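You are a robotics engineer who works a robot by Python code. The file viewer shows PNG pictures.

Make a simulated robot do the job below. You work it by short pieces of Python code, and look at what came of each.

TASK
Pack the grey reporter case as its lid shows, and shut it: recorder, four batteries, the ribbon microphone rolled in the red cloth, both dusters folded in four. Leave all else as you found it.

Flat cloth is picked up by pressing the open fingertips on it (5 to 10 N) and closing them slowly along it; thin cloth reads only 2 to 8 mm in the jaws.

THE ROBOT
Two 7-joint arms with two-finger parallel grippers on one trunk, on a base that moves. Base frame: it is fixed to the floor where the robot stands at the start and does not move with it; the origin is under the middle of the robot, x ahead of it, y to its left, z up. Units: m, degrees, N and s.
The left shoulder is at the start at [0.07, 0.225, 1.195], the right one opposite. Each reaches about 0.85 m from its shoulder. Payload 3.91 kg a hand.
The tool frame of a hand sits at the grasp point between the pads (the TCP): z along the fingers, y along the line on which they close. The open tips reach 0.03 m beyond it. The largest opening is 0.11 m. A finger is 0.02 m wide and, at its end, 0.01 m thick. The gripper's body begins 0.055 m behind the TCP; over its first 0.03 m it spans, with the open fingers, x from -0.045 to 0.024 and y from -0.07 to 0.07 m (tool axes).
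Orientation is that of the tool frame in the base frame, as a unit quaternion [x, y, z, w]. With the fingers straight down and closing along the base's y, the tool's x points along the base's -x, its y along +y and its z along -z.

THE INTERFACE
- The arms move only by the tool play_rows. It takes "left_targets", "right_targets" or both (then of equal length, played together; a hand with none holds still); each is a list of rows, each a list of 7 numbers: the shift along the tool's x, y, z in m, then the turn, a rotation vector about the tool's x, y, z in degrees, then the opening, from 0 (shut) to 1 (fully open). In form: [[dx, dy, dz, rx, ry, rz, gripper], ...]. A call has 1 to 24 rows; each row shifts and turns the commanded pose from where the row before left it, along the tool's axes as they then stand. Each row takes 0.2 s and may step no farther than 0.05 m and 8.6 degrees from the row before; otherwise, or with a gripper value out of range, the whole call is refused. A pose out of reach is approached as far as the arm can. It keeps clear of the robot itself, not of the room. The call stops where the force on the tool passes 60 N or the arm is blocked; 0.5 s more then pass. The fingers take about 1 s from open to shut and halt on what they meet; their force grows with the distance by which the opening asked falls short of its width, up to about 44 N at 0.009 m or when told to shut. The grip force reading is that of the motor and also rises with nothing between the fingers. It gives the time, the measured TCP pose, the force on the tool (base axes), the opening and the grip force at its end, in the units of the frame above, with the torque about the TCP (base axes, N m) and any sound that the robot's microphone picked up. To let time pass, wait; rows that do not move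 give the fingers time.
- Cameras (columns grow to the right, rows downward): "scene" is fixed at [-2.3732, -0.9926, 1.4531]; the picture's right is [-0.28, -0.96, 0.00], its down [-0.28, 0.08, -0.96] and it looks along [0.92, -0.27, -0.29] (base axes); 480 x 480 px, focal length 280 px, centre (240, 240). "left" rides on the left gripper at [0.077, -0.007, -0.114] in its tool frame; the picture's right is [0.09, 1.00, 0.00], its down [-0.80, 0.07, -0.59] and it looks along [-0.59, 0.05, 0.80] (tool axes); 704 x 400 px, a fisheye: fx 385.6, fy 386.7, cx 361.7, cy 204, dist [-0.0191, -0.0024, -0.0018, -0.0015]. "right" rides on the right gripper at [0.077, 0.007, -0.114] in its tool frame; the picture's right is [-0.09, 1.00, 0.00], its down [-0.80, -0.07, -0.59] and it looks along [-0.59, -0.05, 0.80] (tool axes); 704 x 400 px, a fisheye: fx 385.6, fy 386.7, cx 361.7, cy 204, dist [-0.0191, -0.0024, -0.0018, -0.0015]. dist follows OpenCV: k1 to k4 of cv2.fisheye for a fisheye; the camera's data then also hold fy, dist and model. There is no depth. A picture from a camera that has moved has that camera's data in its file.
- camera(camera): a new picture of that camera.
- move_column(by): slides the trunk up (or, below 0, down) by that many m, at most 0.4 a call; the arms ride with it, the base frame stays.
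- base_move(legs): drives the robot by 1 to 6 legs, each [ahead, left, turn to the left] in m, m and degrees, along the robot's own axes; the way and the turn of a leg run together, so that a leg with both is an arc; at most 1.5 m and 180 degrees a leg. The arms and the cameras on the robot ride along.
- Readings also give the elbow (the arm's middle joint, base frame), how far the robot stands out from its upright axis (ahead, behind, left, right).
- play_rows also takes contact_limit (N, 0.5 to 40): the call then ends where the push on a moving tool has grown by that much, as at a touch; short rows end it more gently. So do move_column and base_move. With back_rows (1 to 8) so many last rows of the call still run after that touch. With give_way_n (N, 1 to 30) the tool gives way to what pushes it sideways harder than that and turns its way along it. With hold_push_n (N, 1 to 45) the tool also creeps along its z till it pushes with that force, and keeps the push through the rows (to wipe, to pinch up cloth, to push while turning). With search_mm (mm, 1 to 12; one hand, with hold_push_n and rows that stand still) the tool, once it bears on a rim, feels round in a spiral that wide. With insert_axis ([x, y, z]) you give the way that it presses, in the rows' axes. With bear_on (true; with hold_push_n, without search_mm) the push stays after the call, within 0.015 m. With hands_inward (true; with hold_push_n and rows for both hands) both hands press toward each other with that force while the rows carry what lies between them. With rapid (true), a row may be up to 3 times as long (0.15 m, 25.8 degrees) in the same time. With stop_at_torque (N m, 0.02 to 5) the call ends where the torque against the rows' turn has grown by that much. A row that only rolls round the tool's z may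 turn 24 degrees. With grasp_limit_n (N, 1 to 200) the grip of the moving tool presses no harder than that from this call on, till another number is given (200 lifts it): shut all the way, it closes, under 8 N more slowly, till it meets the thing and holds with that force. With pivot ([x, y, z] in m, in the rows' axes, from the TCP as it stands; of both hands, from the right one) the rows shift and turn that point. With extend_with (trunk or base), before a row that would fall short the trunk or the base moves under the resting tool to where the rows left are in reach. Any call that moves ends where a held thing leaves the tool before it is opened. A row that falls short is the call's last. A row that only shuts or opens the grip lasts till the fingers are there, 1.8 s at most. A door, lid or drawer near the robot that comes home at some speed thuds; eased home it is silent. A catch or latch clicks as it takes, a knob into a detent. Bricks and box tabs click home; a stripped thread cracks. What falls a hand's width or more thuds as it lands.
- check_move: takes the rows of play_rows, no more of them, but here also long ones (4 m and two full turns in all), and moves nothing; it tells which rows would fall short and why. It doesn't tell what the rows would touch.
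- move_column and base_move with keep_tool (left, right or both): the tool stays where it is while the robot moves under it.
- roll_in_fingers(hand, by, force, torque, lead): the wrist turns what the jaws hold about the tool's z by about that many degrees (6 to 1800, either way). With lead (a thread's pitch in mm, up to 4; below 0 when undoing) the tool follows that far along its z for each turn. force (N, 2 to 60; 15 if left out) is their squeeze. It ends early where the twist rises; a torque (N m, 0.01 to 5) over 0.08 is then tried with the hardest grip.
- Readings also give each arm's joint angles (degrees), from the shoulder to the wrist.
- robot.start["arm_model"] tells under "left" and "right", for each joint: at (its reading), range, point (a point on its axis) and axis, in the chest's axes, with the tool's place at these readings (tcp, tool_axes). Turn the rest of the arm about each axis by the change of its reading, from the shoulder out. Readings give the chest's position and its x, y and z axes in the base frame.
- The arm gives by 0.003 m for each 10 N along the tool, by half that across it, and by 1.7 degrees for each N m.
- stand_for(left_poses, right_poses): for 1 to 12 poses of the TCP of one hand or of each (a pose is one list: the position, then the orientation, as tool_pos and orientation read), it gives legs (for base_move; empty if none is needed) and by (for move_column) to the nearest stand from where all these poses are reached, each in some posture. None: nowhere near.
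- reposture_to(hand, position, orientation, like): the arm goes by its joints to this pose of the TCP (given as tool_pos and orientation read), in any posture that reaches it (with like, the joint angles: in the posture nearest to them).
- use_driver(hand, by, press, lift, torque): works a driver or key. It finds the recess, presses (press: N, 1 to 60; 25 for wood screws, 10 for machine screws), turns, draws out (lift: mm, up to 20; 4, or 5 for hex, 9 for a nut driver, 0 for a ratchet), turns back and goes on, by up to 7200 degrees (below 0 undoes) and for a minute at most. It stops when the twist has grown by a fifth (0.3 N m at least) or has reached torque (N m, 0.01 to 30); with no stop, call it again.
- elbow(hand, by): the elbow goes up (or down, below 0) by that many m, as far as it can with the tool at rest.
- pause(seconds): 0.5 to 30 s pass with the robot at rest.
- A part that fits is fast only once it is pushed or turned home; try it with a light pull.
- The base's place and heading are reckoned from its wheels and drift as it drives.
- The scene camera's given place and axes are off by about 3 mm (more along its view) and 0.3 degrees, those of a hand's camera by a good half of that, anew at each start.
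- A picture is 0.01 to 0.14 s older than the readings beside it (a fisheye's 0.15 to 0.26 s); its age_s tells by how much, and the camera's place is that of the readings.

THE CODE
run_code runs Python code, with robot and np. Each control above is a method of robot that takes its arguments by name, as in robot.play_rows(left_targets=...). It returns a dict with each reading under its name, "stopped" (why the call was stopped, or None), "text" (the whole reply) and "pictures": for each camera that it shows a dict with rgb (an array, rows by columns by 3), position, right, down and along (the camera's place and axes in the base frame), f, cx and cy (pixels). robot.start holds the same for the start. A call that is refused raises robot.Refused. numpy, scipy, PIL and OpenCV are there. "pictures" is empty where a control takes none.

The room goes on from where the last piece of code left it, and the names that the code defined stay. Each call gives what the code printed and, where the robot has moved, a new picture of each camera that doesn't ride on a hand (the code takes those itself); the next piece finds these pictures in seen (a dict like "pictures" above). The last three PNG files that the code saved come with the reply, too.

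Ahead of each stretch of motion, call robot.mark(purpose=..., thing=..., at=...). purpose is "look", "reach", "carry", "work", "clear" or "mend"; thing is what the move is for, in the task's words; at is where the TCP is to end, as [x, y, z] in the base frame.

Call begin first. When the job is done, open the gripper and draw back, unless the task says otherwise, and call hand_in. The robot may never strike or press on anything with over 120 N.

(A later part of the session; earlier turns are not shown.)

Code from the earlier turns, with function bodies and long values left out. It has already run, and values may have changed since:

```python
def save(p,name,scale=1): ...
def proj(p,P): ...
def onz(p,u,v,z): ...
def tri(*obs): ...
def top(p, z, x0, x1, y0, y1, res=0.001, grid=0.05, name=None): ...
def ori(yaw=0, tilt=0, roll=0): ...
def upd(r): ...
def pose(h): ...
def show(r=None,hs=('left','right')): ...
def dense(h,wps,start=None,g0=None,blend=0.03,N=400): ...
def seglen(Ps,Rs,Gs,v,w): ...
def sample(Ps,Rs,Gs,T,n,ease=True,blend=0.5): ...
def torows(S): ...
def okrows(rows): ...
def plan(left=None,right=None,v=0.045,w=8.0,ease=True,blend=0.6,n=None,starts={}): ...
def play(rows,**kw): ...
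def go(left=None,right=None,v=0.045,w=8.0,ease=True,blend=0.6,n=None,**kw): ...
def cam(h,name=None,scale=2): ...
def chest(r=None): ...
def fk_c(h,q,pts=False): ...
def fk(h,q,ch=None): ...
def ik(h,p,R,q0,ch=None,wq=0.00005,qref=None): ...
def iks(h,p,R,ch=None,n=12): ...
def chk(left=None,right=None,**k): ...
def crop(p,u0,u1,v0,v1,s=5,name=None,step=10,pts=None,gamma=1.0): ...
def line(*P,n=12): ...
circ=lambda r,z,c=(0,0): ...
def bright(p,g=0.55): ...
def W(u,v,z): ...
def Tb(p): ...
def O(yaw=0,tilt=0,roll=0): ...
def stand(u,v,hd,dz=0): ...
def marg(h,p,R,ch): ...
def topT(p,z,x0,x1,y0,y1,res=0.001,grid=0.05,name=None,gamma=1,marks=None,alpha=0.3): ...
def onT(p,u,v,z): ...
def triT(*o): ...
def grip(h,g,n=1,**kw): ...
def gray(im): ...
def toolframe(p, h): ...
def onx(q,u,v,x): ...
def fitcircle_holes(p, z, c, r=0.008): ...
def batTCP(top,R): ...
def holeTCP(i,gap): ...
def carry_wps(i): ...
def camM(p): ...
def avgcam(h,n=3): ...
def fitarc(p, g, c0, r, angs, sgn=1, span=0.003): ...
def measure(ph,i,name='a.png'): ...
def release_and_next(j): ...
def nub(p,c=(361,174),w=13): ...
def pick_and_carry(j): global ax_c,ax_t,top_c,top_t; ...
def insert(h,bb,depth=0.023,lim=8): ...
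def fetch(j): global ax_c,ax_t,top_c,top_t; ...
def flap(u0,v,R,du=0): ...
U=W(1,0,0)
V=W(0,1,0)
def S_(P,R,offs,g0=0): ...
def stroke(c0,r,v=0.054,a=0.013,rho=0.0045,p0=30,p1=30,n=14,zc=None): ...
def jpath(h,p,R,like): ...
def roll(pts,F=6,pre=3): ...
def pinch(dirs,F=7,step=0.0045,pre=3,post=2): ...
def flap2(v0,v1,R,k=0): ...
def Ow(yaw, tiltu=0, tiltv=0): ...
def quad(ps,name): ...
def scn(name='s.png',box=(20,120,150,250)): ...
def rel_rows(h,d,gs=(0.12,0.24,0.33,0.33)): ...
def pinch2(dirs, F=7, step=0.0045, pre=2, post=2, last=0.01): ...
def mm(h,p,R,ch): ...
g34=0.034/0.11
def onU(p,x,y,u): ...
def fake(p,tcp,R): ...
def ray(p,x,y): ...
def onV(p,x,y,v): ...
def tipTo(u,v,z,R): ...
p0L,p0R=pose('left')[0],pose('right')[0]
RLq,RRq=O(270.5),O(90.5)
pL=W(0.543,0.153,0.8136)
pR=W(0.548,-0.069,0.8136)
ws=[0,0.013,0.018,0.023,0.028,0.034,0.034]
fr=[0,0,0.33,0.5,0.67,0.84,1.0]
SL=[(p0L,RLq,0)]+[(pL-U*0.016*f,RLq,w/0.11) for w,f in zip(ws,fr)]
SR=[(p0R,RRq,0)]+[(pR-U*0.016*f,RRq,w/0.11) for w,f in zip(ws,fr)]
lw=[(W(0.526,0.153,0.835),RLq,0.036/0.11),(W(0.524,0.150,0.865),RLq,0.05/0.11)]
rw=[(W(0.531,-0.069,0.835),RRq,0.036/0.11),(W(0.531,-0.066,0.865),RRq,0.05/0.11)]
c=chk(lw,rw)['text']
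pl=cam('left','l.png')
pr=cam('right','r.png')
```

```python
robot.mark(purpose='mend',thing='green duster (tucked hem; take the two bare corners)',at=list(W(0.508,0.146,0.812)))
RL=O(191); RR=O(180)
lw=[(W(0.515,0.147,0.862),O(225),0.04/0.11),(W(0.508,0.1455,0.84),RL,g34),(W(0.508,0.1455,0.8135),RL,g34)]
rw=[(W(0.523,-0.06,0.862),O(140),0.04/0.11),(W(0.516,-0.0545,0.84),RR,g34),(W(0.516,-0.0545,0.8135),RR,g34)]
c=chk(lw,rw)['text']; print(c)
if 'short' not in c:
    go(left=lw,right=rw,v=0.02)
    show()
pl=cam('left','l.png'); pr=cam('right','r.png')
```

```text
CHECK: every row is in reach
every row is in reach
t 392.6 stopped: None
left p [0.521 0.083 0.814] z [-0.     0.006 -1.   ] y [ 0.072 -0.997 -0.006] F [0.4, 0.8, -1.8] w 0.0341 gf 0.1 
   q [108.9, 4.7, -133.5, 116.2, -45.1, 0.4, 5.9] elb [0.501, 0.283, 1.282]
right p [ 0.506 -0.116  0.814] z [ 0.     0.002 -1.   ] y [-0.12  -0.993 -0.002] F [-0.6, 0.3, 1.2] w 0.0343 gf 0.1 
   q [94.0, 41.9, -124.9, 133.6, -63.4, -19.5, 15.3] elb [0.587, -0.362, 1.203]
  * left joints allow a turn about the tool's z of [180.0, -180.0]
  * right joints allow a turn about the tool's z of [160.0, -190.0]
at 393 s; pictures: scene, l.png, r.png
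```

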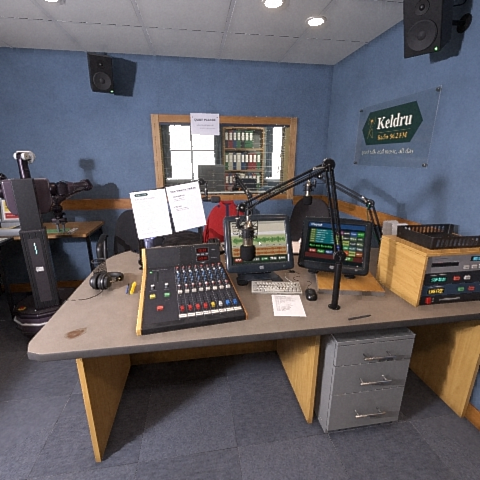

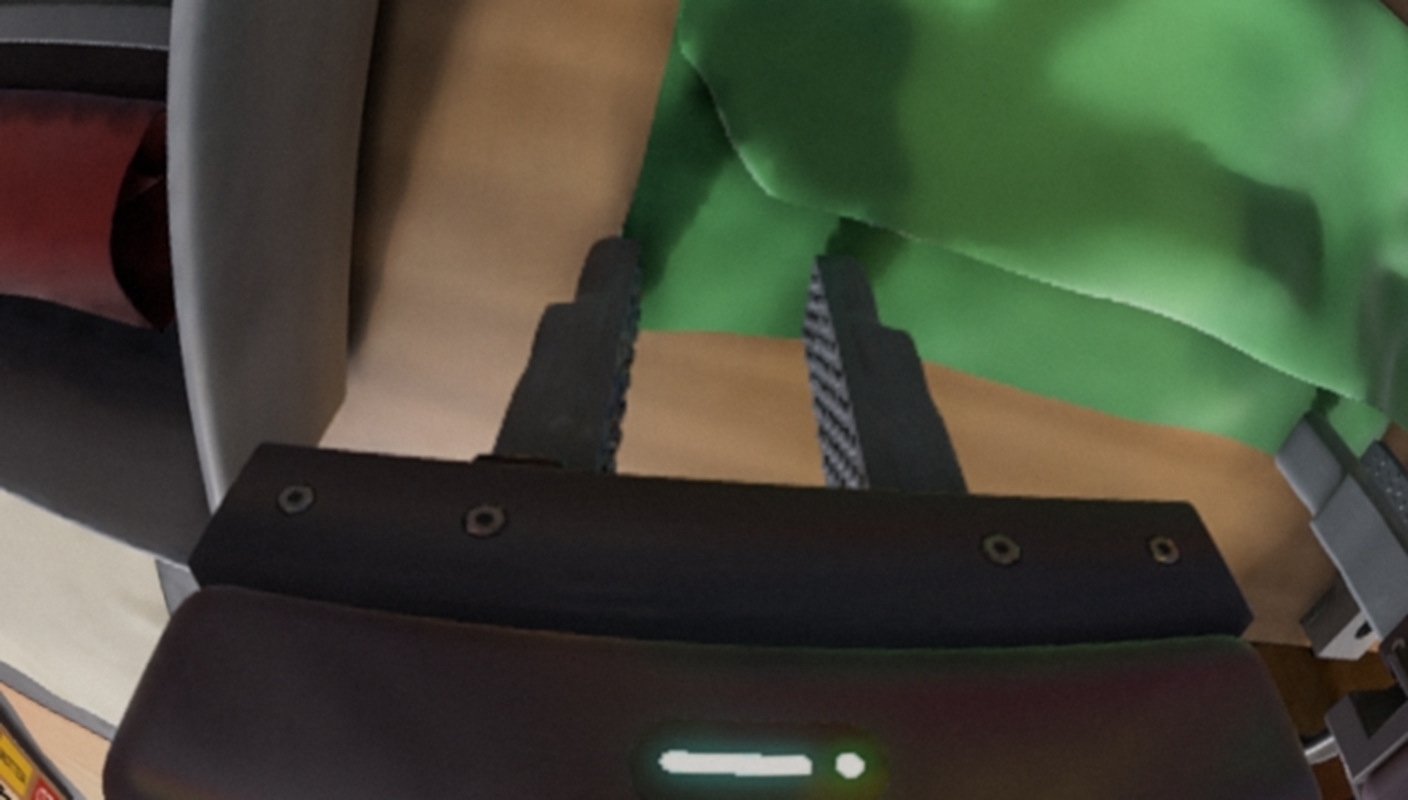

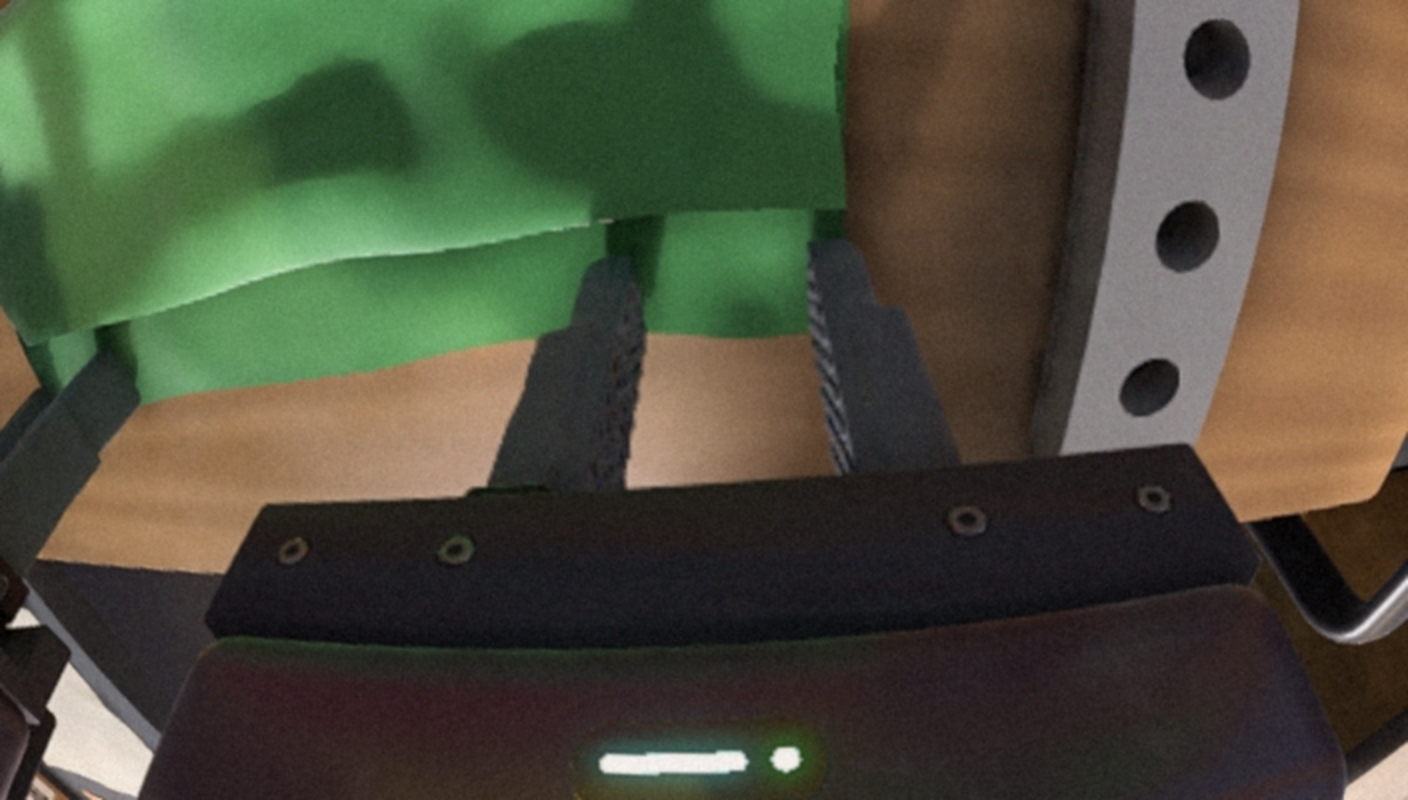

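```python
yL=RL.apply([0,1,0]); dL=yL if yL@V<0 else -yL
yR=RR.apply([0,1,0]); dR=yR if yR@V>0 else -yR
pL=W(0.508,0.1455,0.8135)+dL*0.006; pR=W(0.516,-0.0545,0.8135)+dR*0.004
up=np.array([0,0,0.004])
SL=[(*pose('left'),g34),(pose('left')[0]+up,RL,g34),(pL+up,RL,g34),(pL,RL,g34)]
SR=[(*pose('right'),g34),(pose('right')[0]+up,RR,g34),(pR+up,RR,g34),(pR,RR,g34)]
play({'left':torows(SL),'right':torows(SR)})
pinch2({'left':dL,'right':dR},F=8,step=0.0035,pre=2,post=3,last=0.009)
show(); print(Tb(pose('left')[0]),Tb(pose('right')[0]))
pl=cam('left','l.png'); pr=cam('right','r.png')
```

```text
t 396.7 stopped: None
left p [0.524 0.063 0.812] z [-0.002  0.004 -1.   ] y [ 0.074 -0.997 -0.004] F [0.4, 3.4, 8.9] w 0.0019 gf 26.9 
   q [107.3, 1.8, -131.5, 113.5, -46.3, 1.2, 7.5] elb [0.507, 0.269, 1.274]
right p [ 0.508 -0.097  0.812] z [ 0.004  0.004 -1.   ] y [-0.116 -0.993 -0.004] F [-0.6, -2.7, 8.0] w 0.0022 gf 15.1 
   q [92.6, 37.7, -122.9, 131.2, -64.0, -18.8, 17.5] elb [0.596, -0.341, 1.198]
  * left_mean force [0.71, 3.35, 7.97]
  * right_mean force [-0.44, -2.59, 8.1]
  * left joints allow a turn about the tool's z of [190.0, -180.0]
  * right joints allow a turn about the tool's z of [160.0, -190.0]
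[0.513 0.125 0.812] [ 0.516 -0.035  0.812]
at 397 s; pictures: scene, l.png, r.png
```

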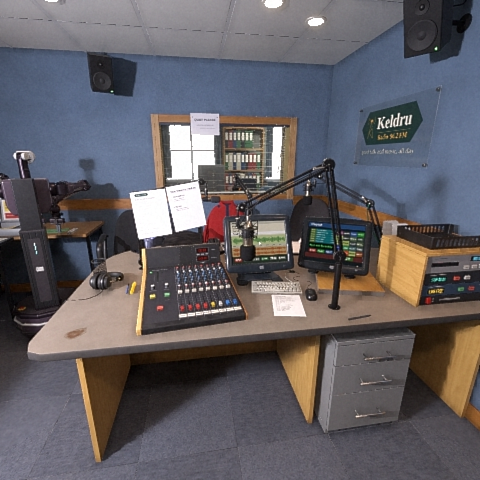

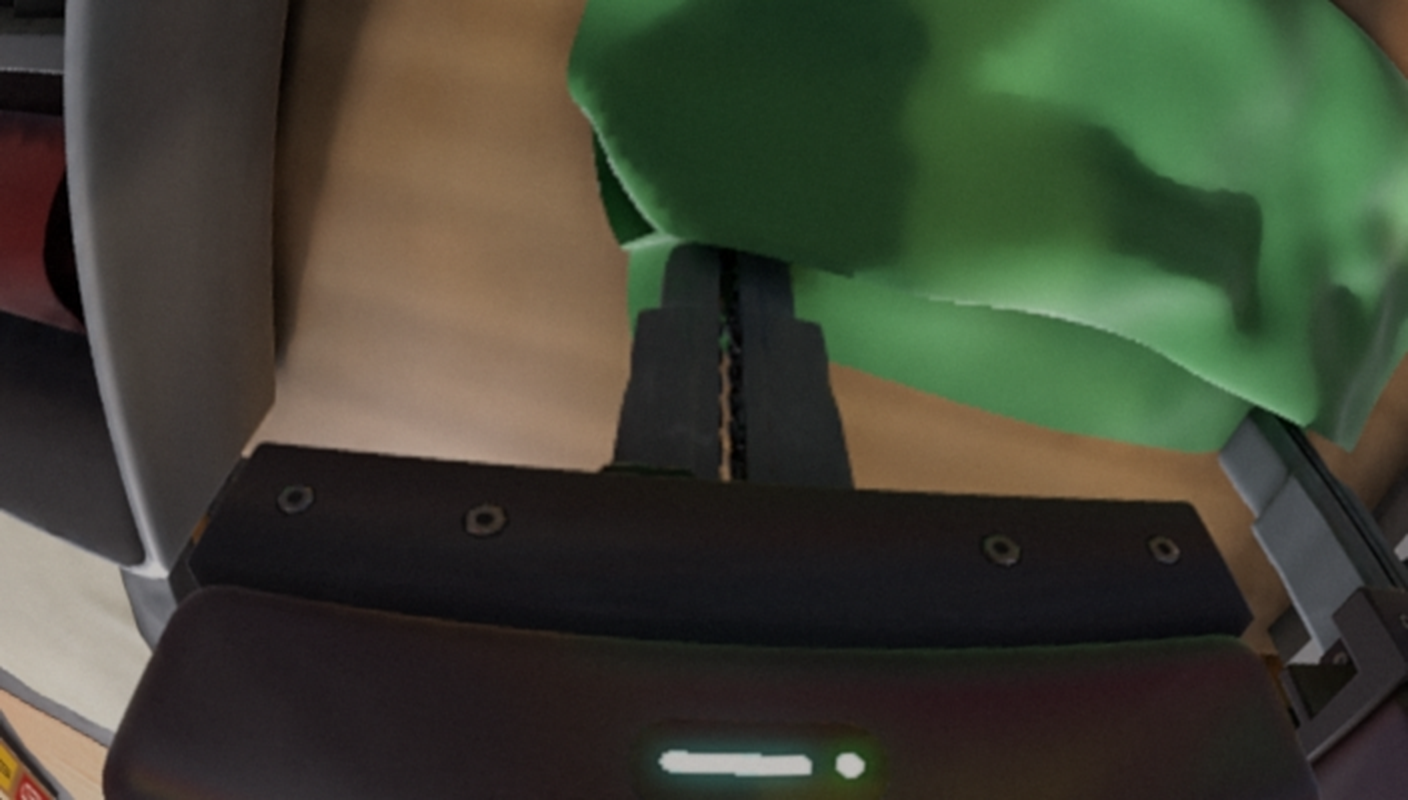

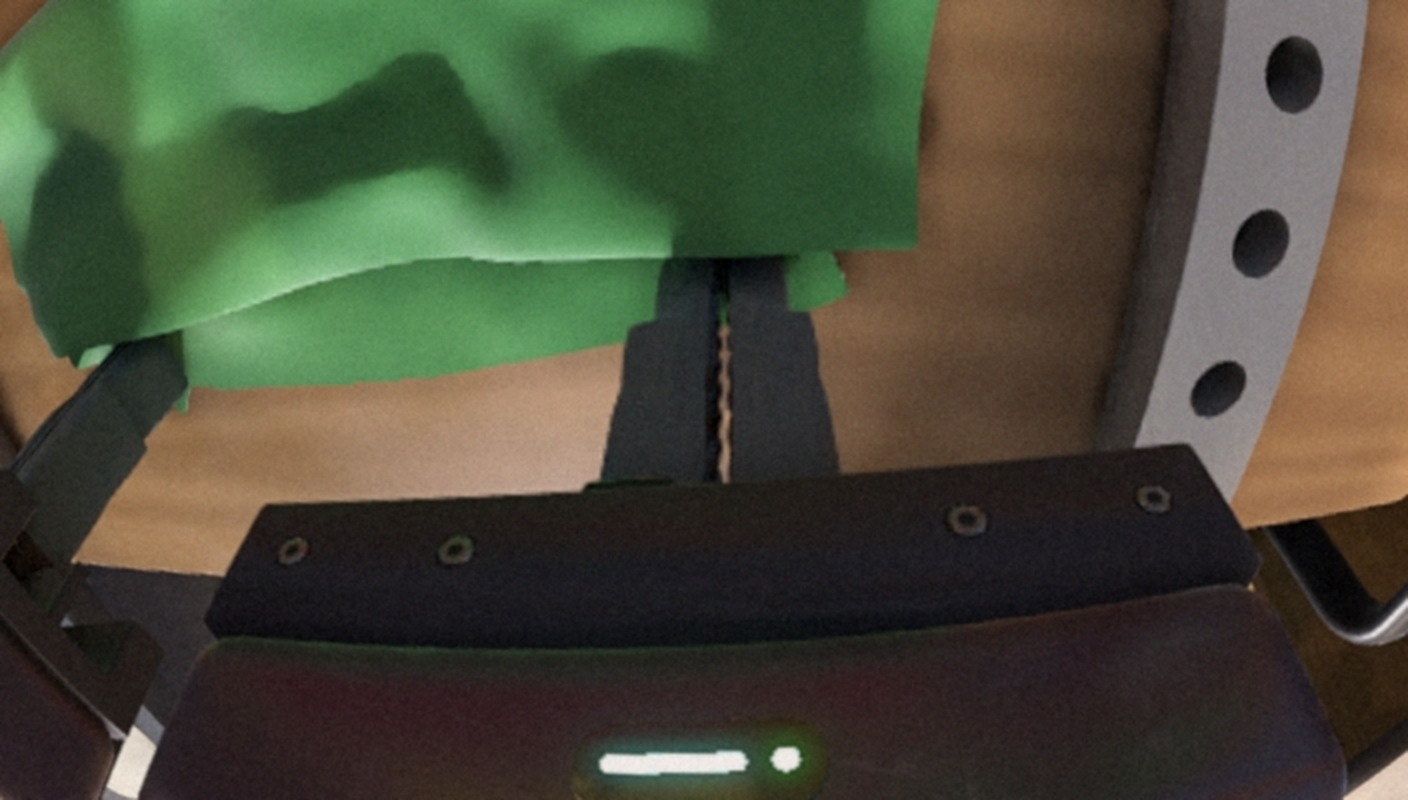

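```python
robot.mark(purpose='mend',thing='green duster (hang it out by two corners)',at=list(W(0.58,0.122,1.10)))
vL,vR=0.121,-0.039
P=[(0.522,0.86,0),(0.56,0.97,-10),(0.58,1.105,-25)]
lw=[(tipTo(u,v,z,Ow(y,t,0)),Ow(y,t,0),0) for (u,z,t),v,y in zip(P,(0.124,0.122,vL),(188,184,181))]
rw=[(tipTo(u,v,z,Ow(180,t,0)),Ow(180,t,0),0) for (u,z,t),v in zip(P,(-0.036,-0.038,vR))]
prof=[(0.53,1.09,-30),(0.50,1.07,-32),(0.50,1.052,-32),(0.53,1.025,-32),(0.62,0.945,-28),(0.72,0.856,-20)]
lw2=[(tipTo(u,vL,z,Ow(181,t,0)),Ow(181,t,0),0) for u,z,t in prof]
rw2=[(tipTo(u,vR,z,Ow(180,t,0)),Ow(180,t,0),0) for u,z,t in prof]
c=chk(lw+lw2,rw+rw2)['text']; print(c)
if 'short' not in c:
    go(left=lw,right=rw,v=0.027)
show(); print(Tb(pose('left')[0]),Tb(pose('right')[0]))
pl=cam('left','l.png'); pr=cam('right','r.png'); s=scn()
```

```text
CHECK: left hand would fall short: row 9 (row 9: the arm would meet the robot's body; short by 0.119 m and 7.0 degrees; the last pose is in reach with the trunk moved by -0.25 m; with extend_with the robot looks for a place from which the rows are in reach)
left hand would fall short: row 9 (row 9: the arm would meet the robot's body; short by 0.119 m and 7.0 degrees; the last pose is in reach with the trunk moved by -0.25 m; with extend_with the robot looks for a place from which the rows are in reach)
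t 396.7 stopped: None
left p [0.524 0.063 0.812] z [-0.002  0.004 -1.   ] y [ 0.074 -0.997 -0.004] F [0.4, 3.4, 8.9] w 0.0019 gf 26.9 
   q [107.3, 1.8, -131.5, 113.5, -46.3, 1.2, 7.5] elb [0.507, 0.269, 1.274]
right p [ 0.508 -0.097  0.812] z [ 0.004  0.004 -1.   ] y [-0.116 -0.993 -0.004] F [-0.6, -2.7, 8.0] w 0.0022 gf 15.1 
   q [92.6, 37.7, -122.9, 131.2, -64.0, -18.8, 17.5] elb [0.596, -0.341, 1.198]
  * left_mean force [0.71, 3.35, 7.97]
  * right_mean force [-0.44, -2.59, 8.1]
  * left joints allow a turn about the tool's z of [190.0, -180.0]
  * right joints allow a turn about the tool's z of [160.0, -190.0]
[0.513 0.125 0.812] [ 0.516 -0.035  0.812]
at 397 s; pictures: scene, l.png, r.png, s.png
```

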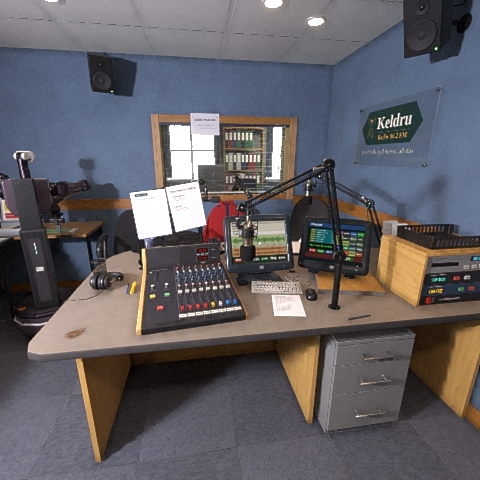

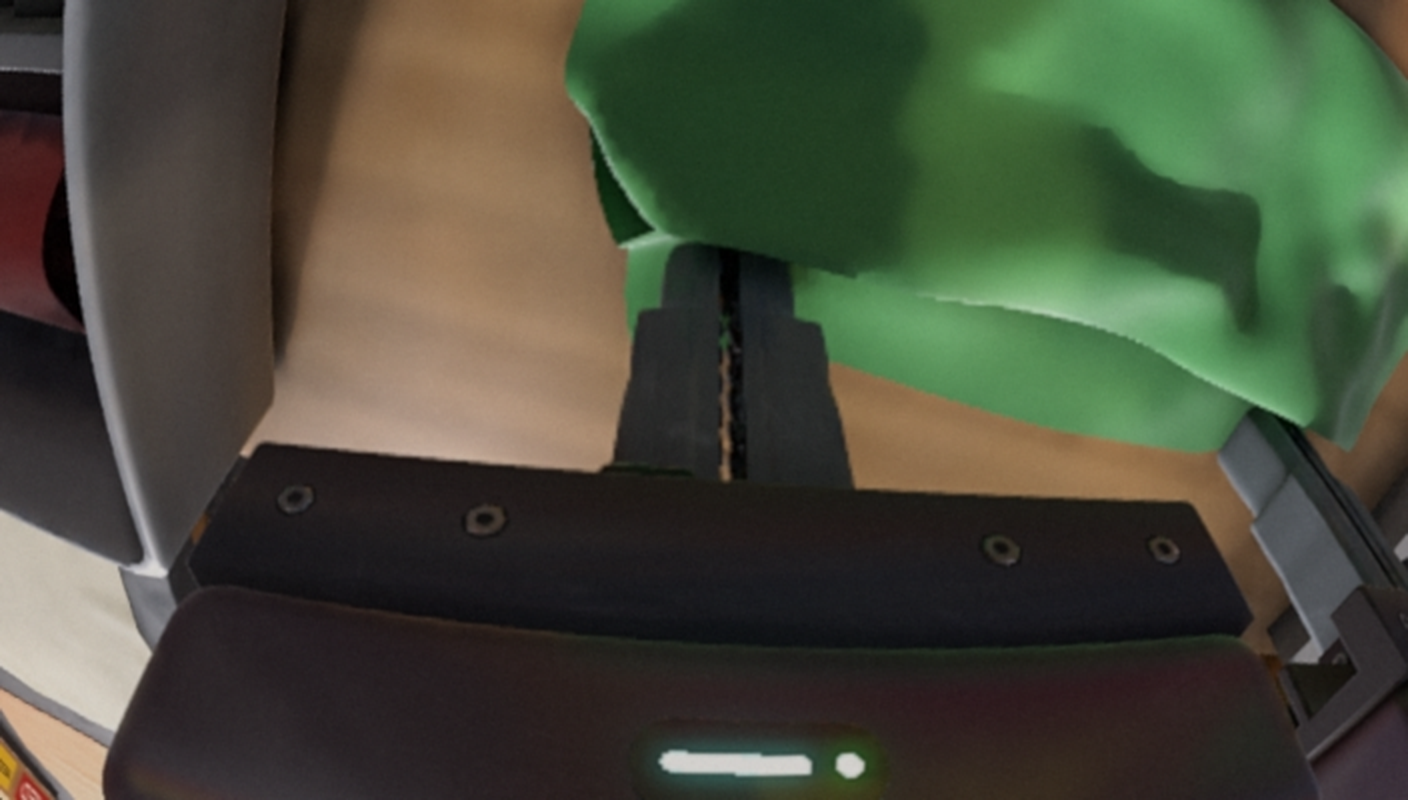

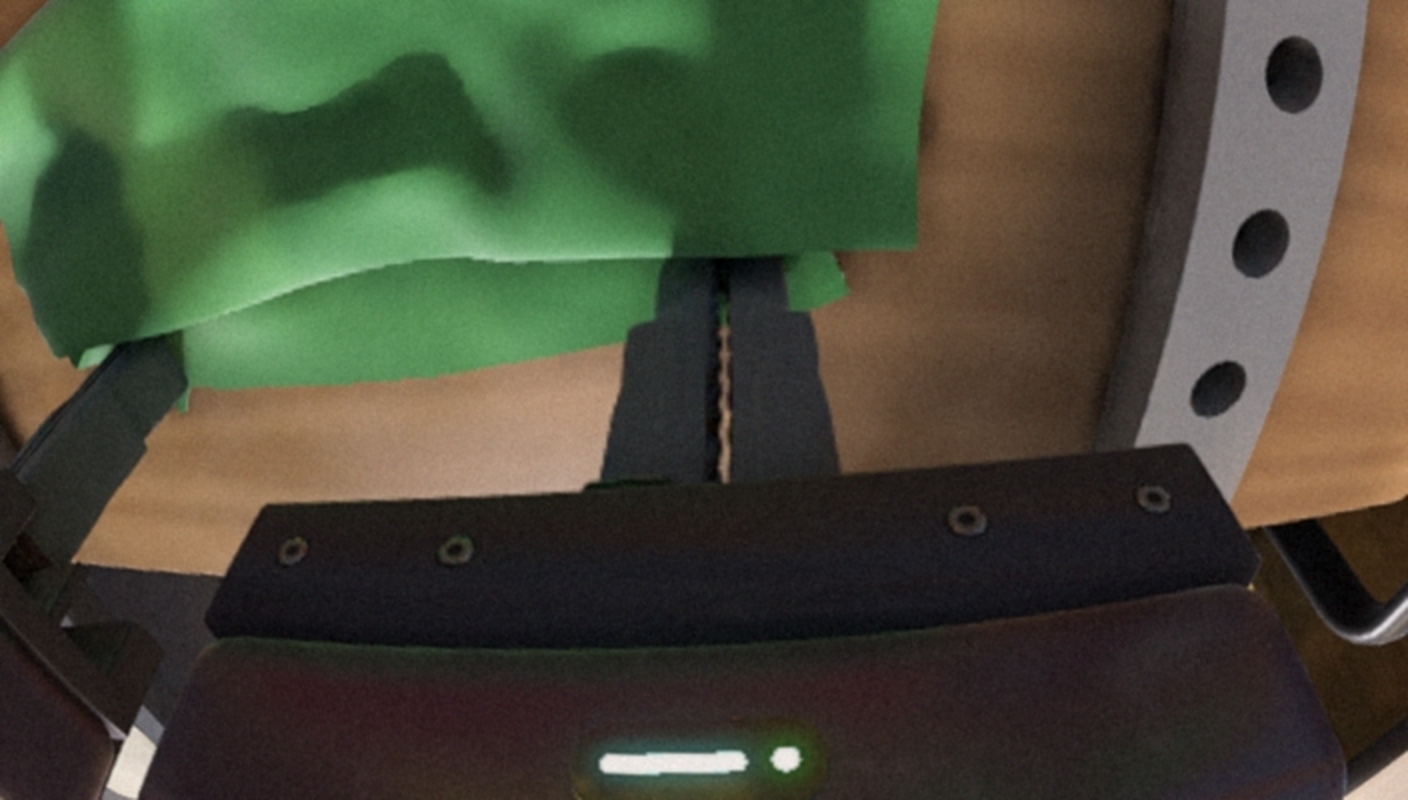

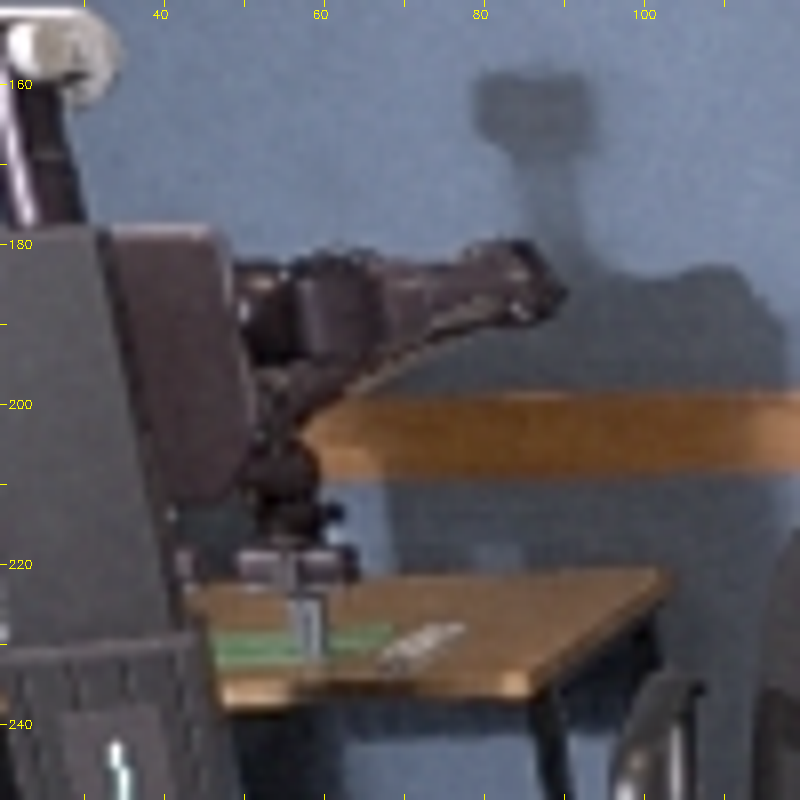

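```python
def LL(u,v,z,y,t,tv=-4): R=Ow(y,t,tv); return (tipTo(u,v,z,R),R,0)
def RRr(u,v,z,y,t,tv=4): R=Ow(y,t,tv); return (tipTo(u,v,z,R),R,0)
P=[(0.522,0.86,0),(0.56,0.97,-10),(0.58,1.105,-22)]
lw=[LL(u,v,z,y,t,tv) for (u,z,t),v,y,tv in zip(P,(0.124,0.122,vL),(188,184,181),(-2,-4,-4))]
rw=[RRr(u,v,z,180,t,tv) for (u,z,t),v,tv in zip(P,(-0.036,-0.038,vR),(2,4,4))]
prof=[(0.53,1.09,-27),(0.50,1.07,-28),(0.50,1.052,-28),(0.53,1.025,-28),(0.62,0.945,-18),(0.715,0.856,-4)]
lw2=[LL(u,vL,z,181,t) for u,z,t in prof]
rw2=[RRr(u,vR,z,180,t) for u,z,t in prof]
c=chk(lw+lw2,rw+rw2)['text']; print(c)
if 'short' not in c:
    go(left=lw,right=rw,v=0.027)
    show(); print(Tb(pose('left')[0]),Tb(pose('right')[0]))
    pl=cam('left','l.png'); pr=cam('right','r.png'); s=scn()
```

```text
CHECK: every row is in reach
every row is in reach
t 400.6 stopped: None
left p [0.601 0.052 1.1  ] z [-0.377 -0.021 -0.926] y [-0.107 -0.992  0.066] F [2.0, 0.7, -2.4] w 0.0019 gf 25.6 
   q [139.8, -2.5, -126.7, 88.0, -62.0, 72.5, -26.6] elb [0.426, 0.226, 1.419]
right p [ 0.584 -0.112  1.1  ] z [-0.369  0.109 -0.923] y [-0.123 -0.99  -0.067] F [1.2, -0.5, -1.0] w 0.0022 gf 15.1 
   q [145.1, 43.5, -126.6, 118.0, -73.9, 57.5, -3.1] elb [0.497, -0.388, 1.379]
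  * left joints allow a turn about the tool's z of [180.0, -210.0]
  * right joints allow a turn about the tool's z of [170.0, -170.0]
[0.591 0.124 1.1  ] [ 0.593 -0.041  1.1  ]
at 402 s; pictures: scene, l.png, r.png, s.png
```

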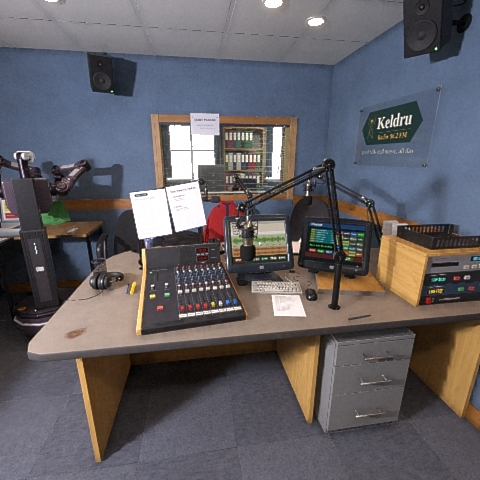

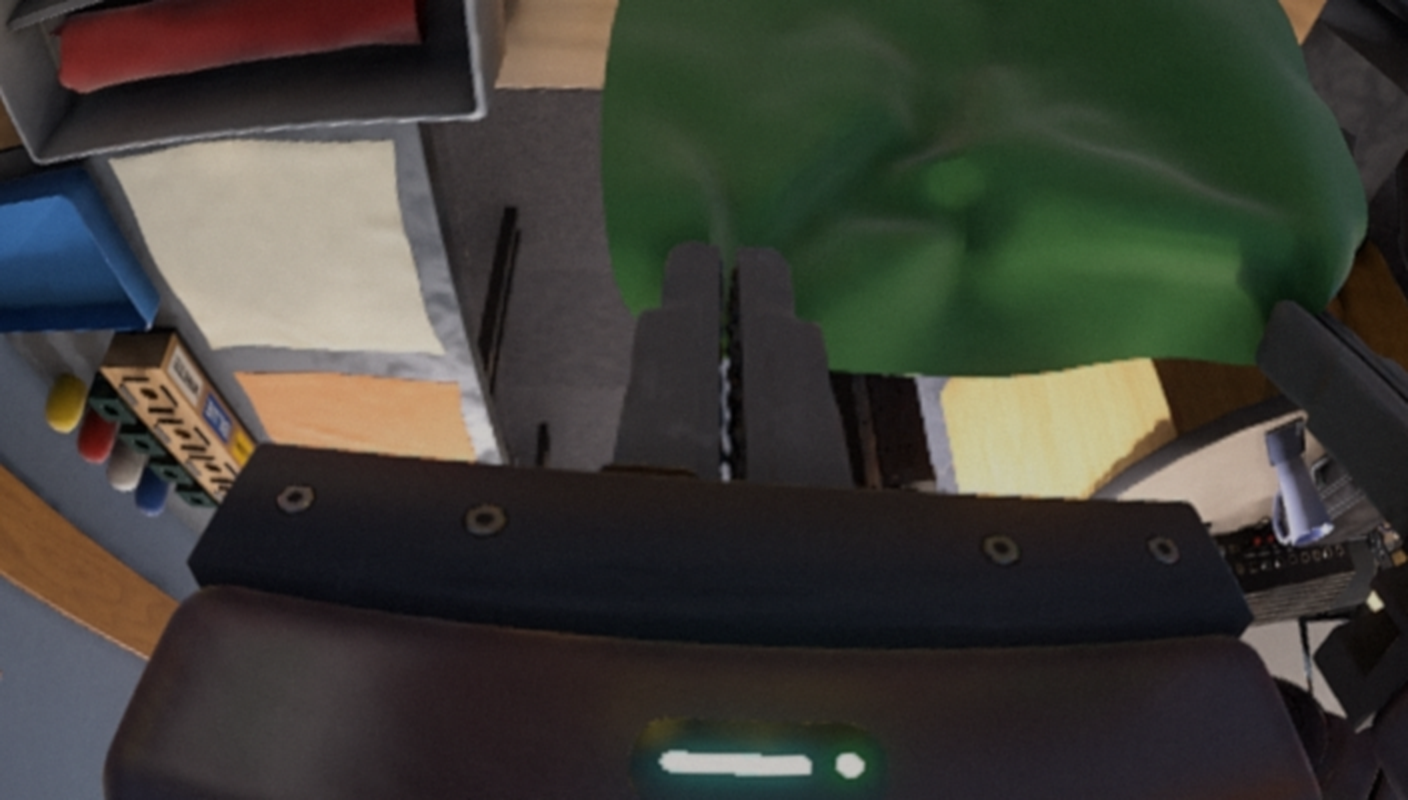

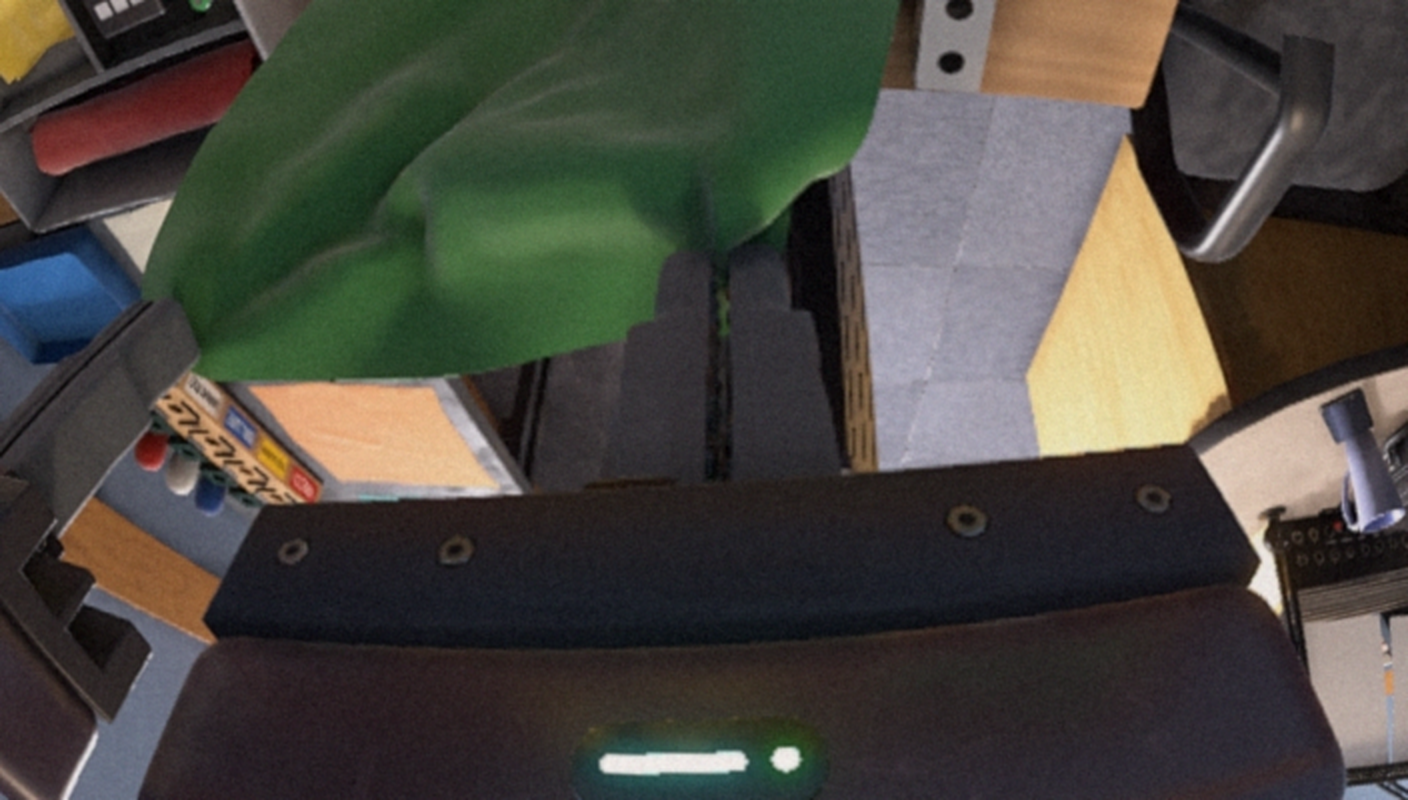

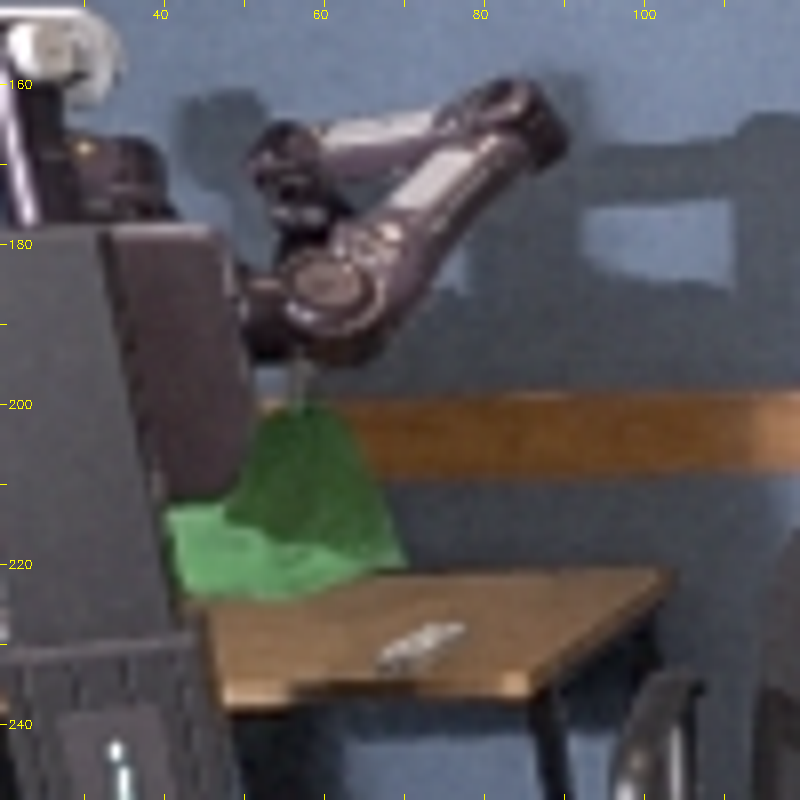

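```python
robot.mark(purpose='work',thing='green duster (lay it out flat)',at=list(W(0.725,vL,0.86)))
prof=[(0.52,1.09,-28),(0.478,1.07,-30),(0.478,1.048,-30),(0.52,1.022,-28),(0.62,0.955,-17),(0.725,0.862,-2)]
lw2=[LL(u,vL,z,181,t) for u,z,t in prof]
rw2=[RRr(u,vR,z,180,t) for u,z,t in prof]
c=chk(lw2,rw2)['text']; print(c)
if 'short' not in c:
    go(left=lw2,right=rw2,v=0.02)
    show(); print(Tb(pose('left')[0]),Tb(pose('right')[0]))
    pl=cam('left','l.png'); pr=cam('right','r.png'); s=scn()
```

```text
CHECK: every row is in reach
every row is in reach
t 407.6 stopped: None
left p [0.735 0.035 0.861] z [-0.044 -0.072 -0.996] y [-0.098 -0.992  0.076] F [-0.1, -1.0, 0.1] w 0.0019 gf 26.0 
   q [100.3, -8.3, -126.2, 62.0, -57.1, 29.9, -32.6] elb [0.52, 0.216, 1.24]
right p [ 0.716 -0.128  0.862] z [-0.027  0.076 -0.997] y [-0.123 -0.99  -0.072] F [-0.5, 0.3, 0.3] w 0.0022 gf 15.4 
   q [106.6, 42.5, -126.6, 101.0, -59.5, 10.1, -13.9] elb [0.579, -0.366, 1.254]
  * left joints allow a turn about the tool's z of [160.0, -220.0]
  * right joints allow a turn about the tool's z of [190.0, -160.0]
[0.725 0.123 0.861] [ 0.726 -0.041  0.862]
at 408 s; pictures: scene, l.png, r.png, s.png
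```

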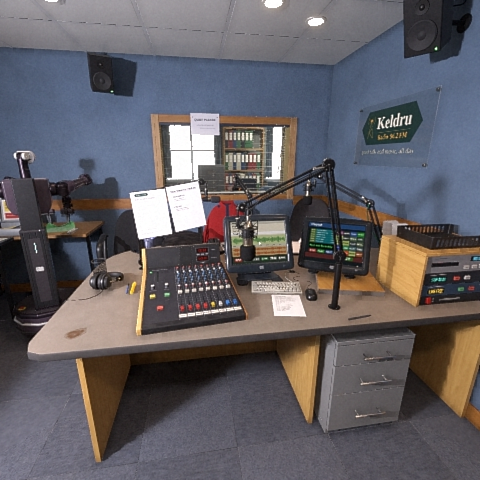

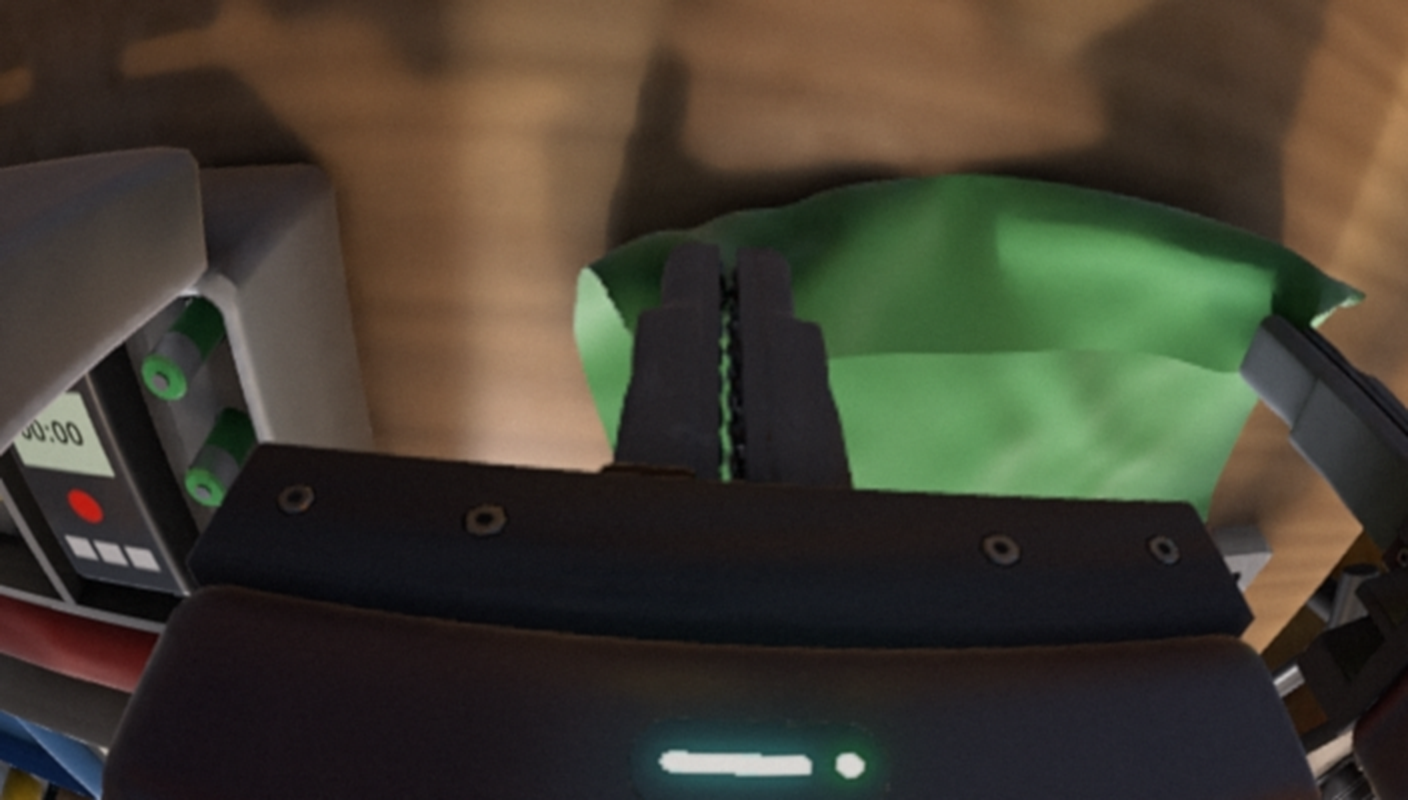

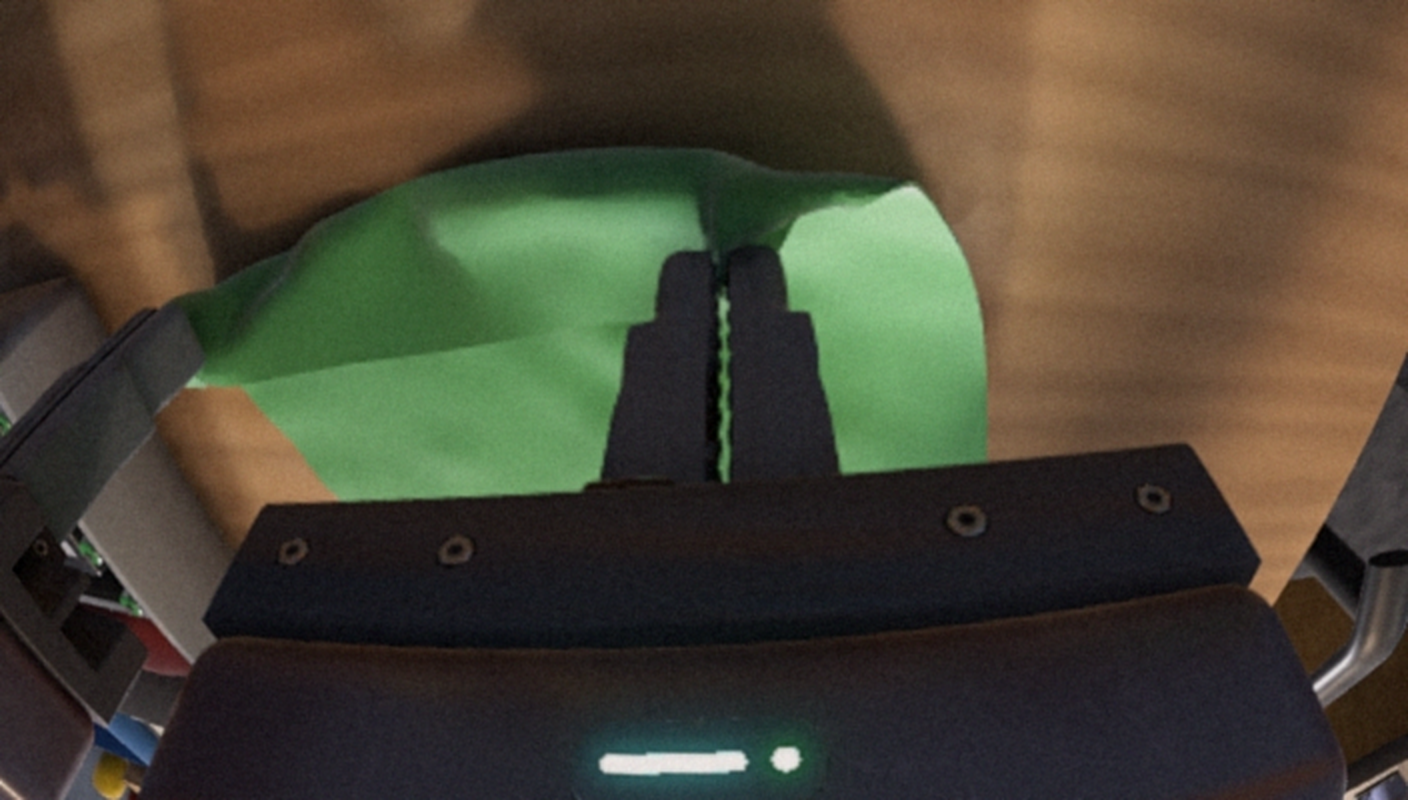

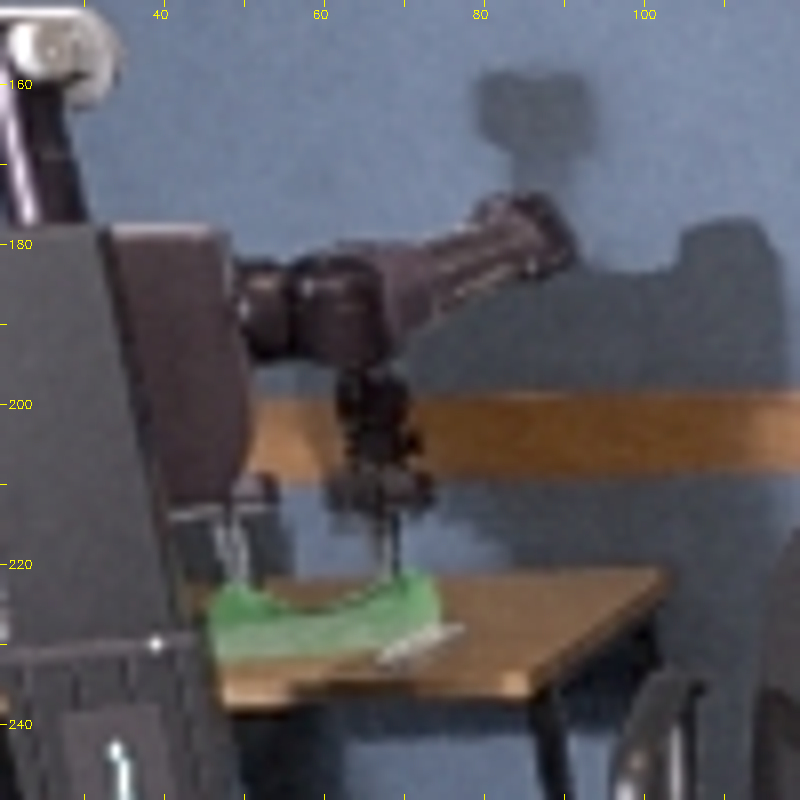

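```python
for px in [(613,450),(580,350),(1210,510),(1255,405)]:
    print('L',px,onT(pl,px[0]/2,px[1]/2,0.7815))
for px in [(987,455),(983,330),(335,495),(250,392)]:
    print('R',px,onT(pr,px[0]/2,px[1]/2,0.7815))
robot.mark(purpose='work',thing='green duster (first fold)',at=list(W(0.53,vL,0.815)))
prof=[(0.675,0.882),(0.63,0.882),(0.595,0.872)]
lw2=[LL(u,vL,z,181,0) for u,z in prof]
rw2=[RRr(u,vR,z,180,0) for u,z in prof]
c=chk(lw2,rw2)['text']; print(c)
if 'short' not in c:
    go(left=lw2,right=rw2,v=0.018)
    show(); print(Tb(pose('left')[0]),Tb(pose('right')[0]))
    pl=cam('left','l.png'); pr=cam('right','r.png')
```

```text
L (613, 450) [0.635 0.143 0.781]
L (580, 350) [0.674 0.154 0.781]
L (1210, 510) [ 0.607 -0.125  0.781]
L (1255, 405) [ 0.669 -0.113  0.781]
R (987, 455) [ 0.63  -0.119  0.781]
R (983, 330) [ 0.681 -0.111  0.781]
R (335, 495) [0.613 0.136 0.781]
R (250, 392) [0.668 0.153 0.781]
CHECK: every row is in reach
every row is in reach
t 410.0 stopped: None
left p [0.605 0.051 0.873] z [-0.013 -0.067 -0.998] y [-0.101 -0.992  0.068] F [0.8, -1.2, -1.5] w 0.0019 gf 26.6 
   q [106.0, 8.9, -119.2, 101.8, -57.1, 11.5, -16.0] elb [0.499, 0.302, 1.271]
right p [ 0.586 -0.113  0.872] z [ 0.01   0.067 -0.998] y [-0.117 -0.991 -0.068] F [0.6, -0.6, 1.0] w 0.0022 gf 15.1 
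   q [108.9, 47.8, -125.2, 129.0, -61.9, -3.7, 5.5] elb [0.564, -0.39, 1.256]
  * left joints allow a turn about the tool's z of [170.0, -200.0]
  * right joints allow a turn about the tool's z of [170.0, -180.0]
[0.595 0.123 0.873] [ 0.595 -0.042  0.872]
at 410 s; pictures: scene, l.png, r.png
```

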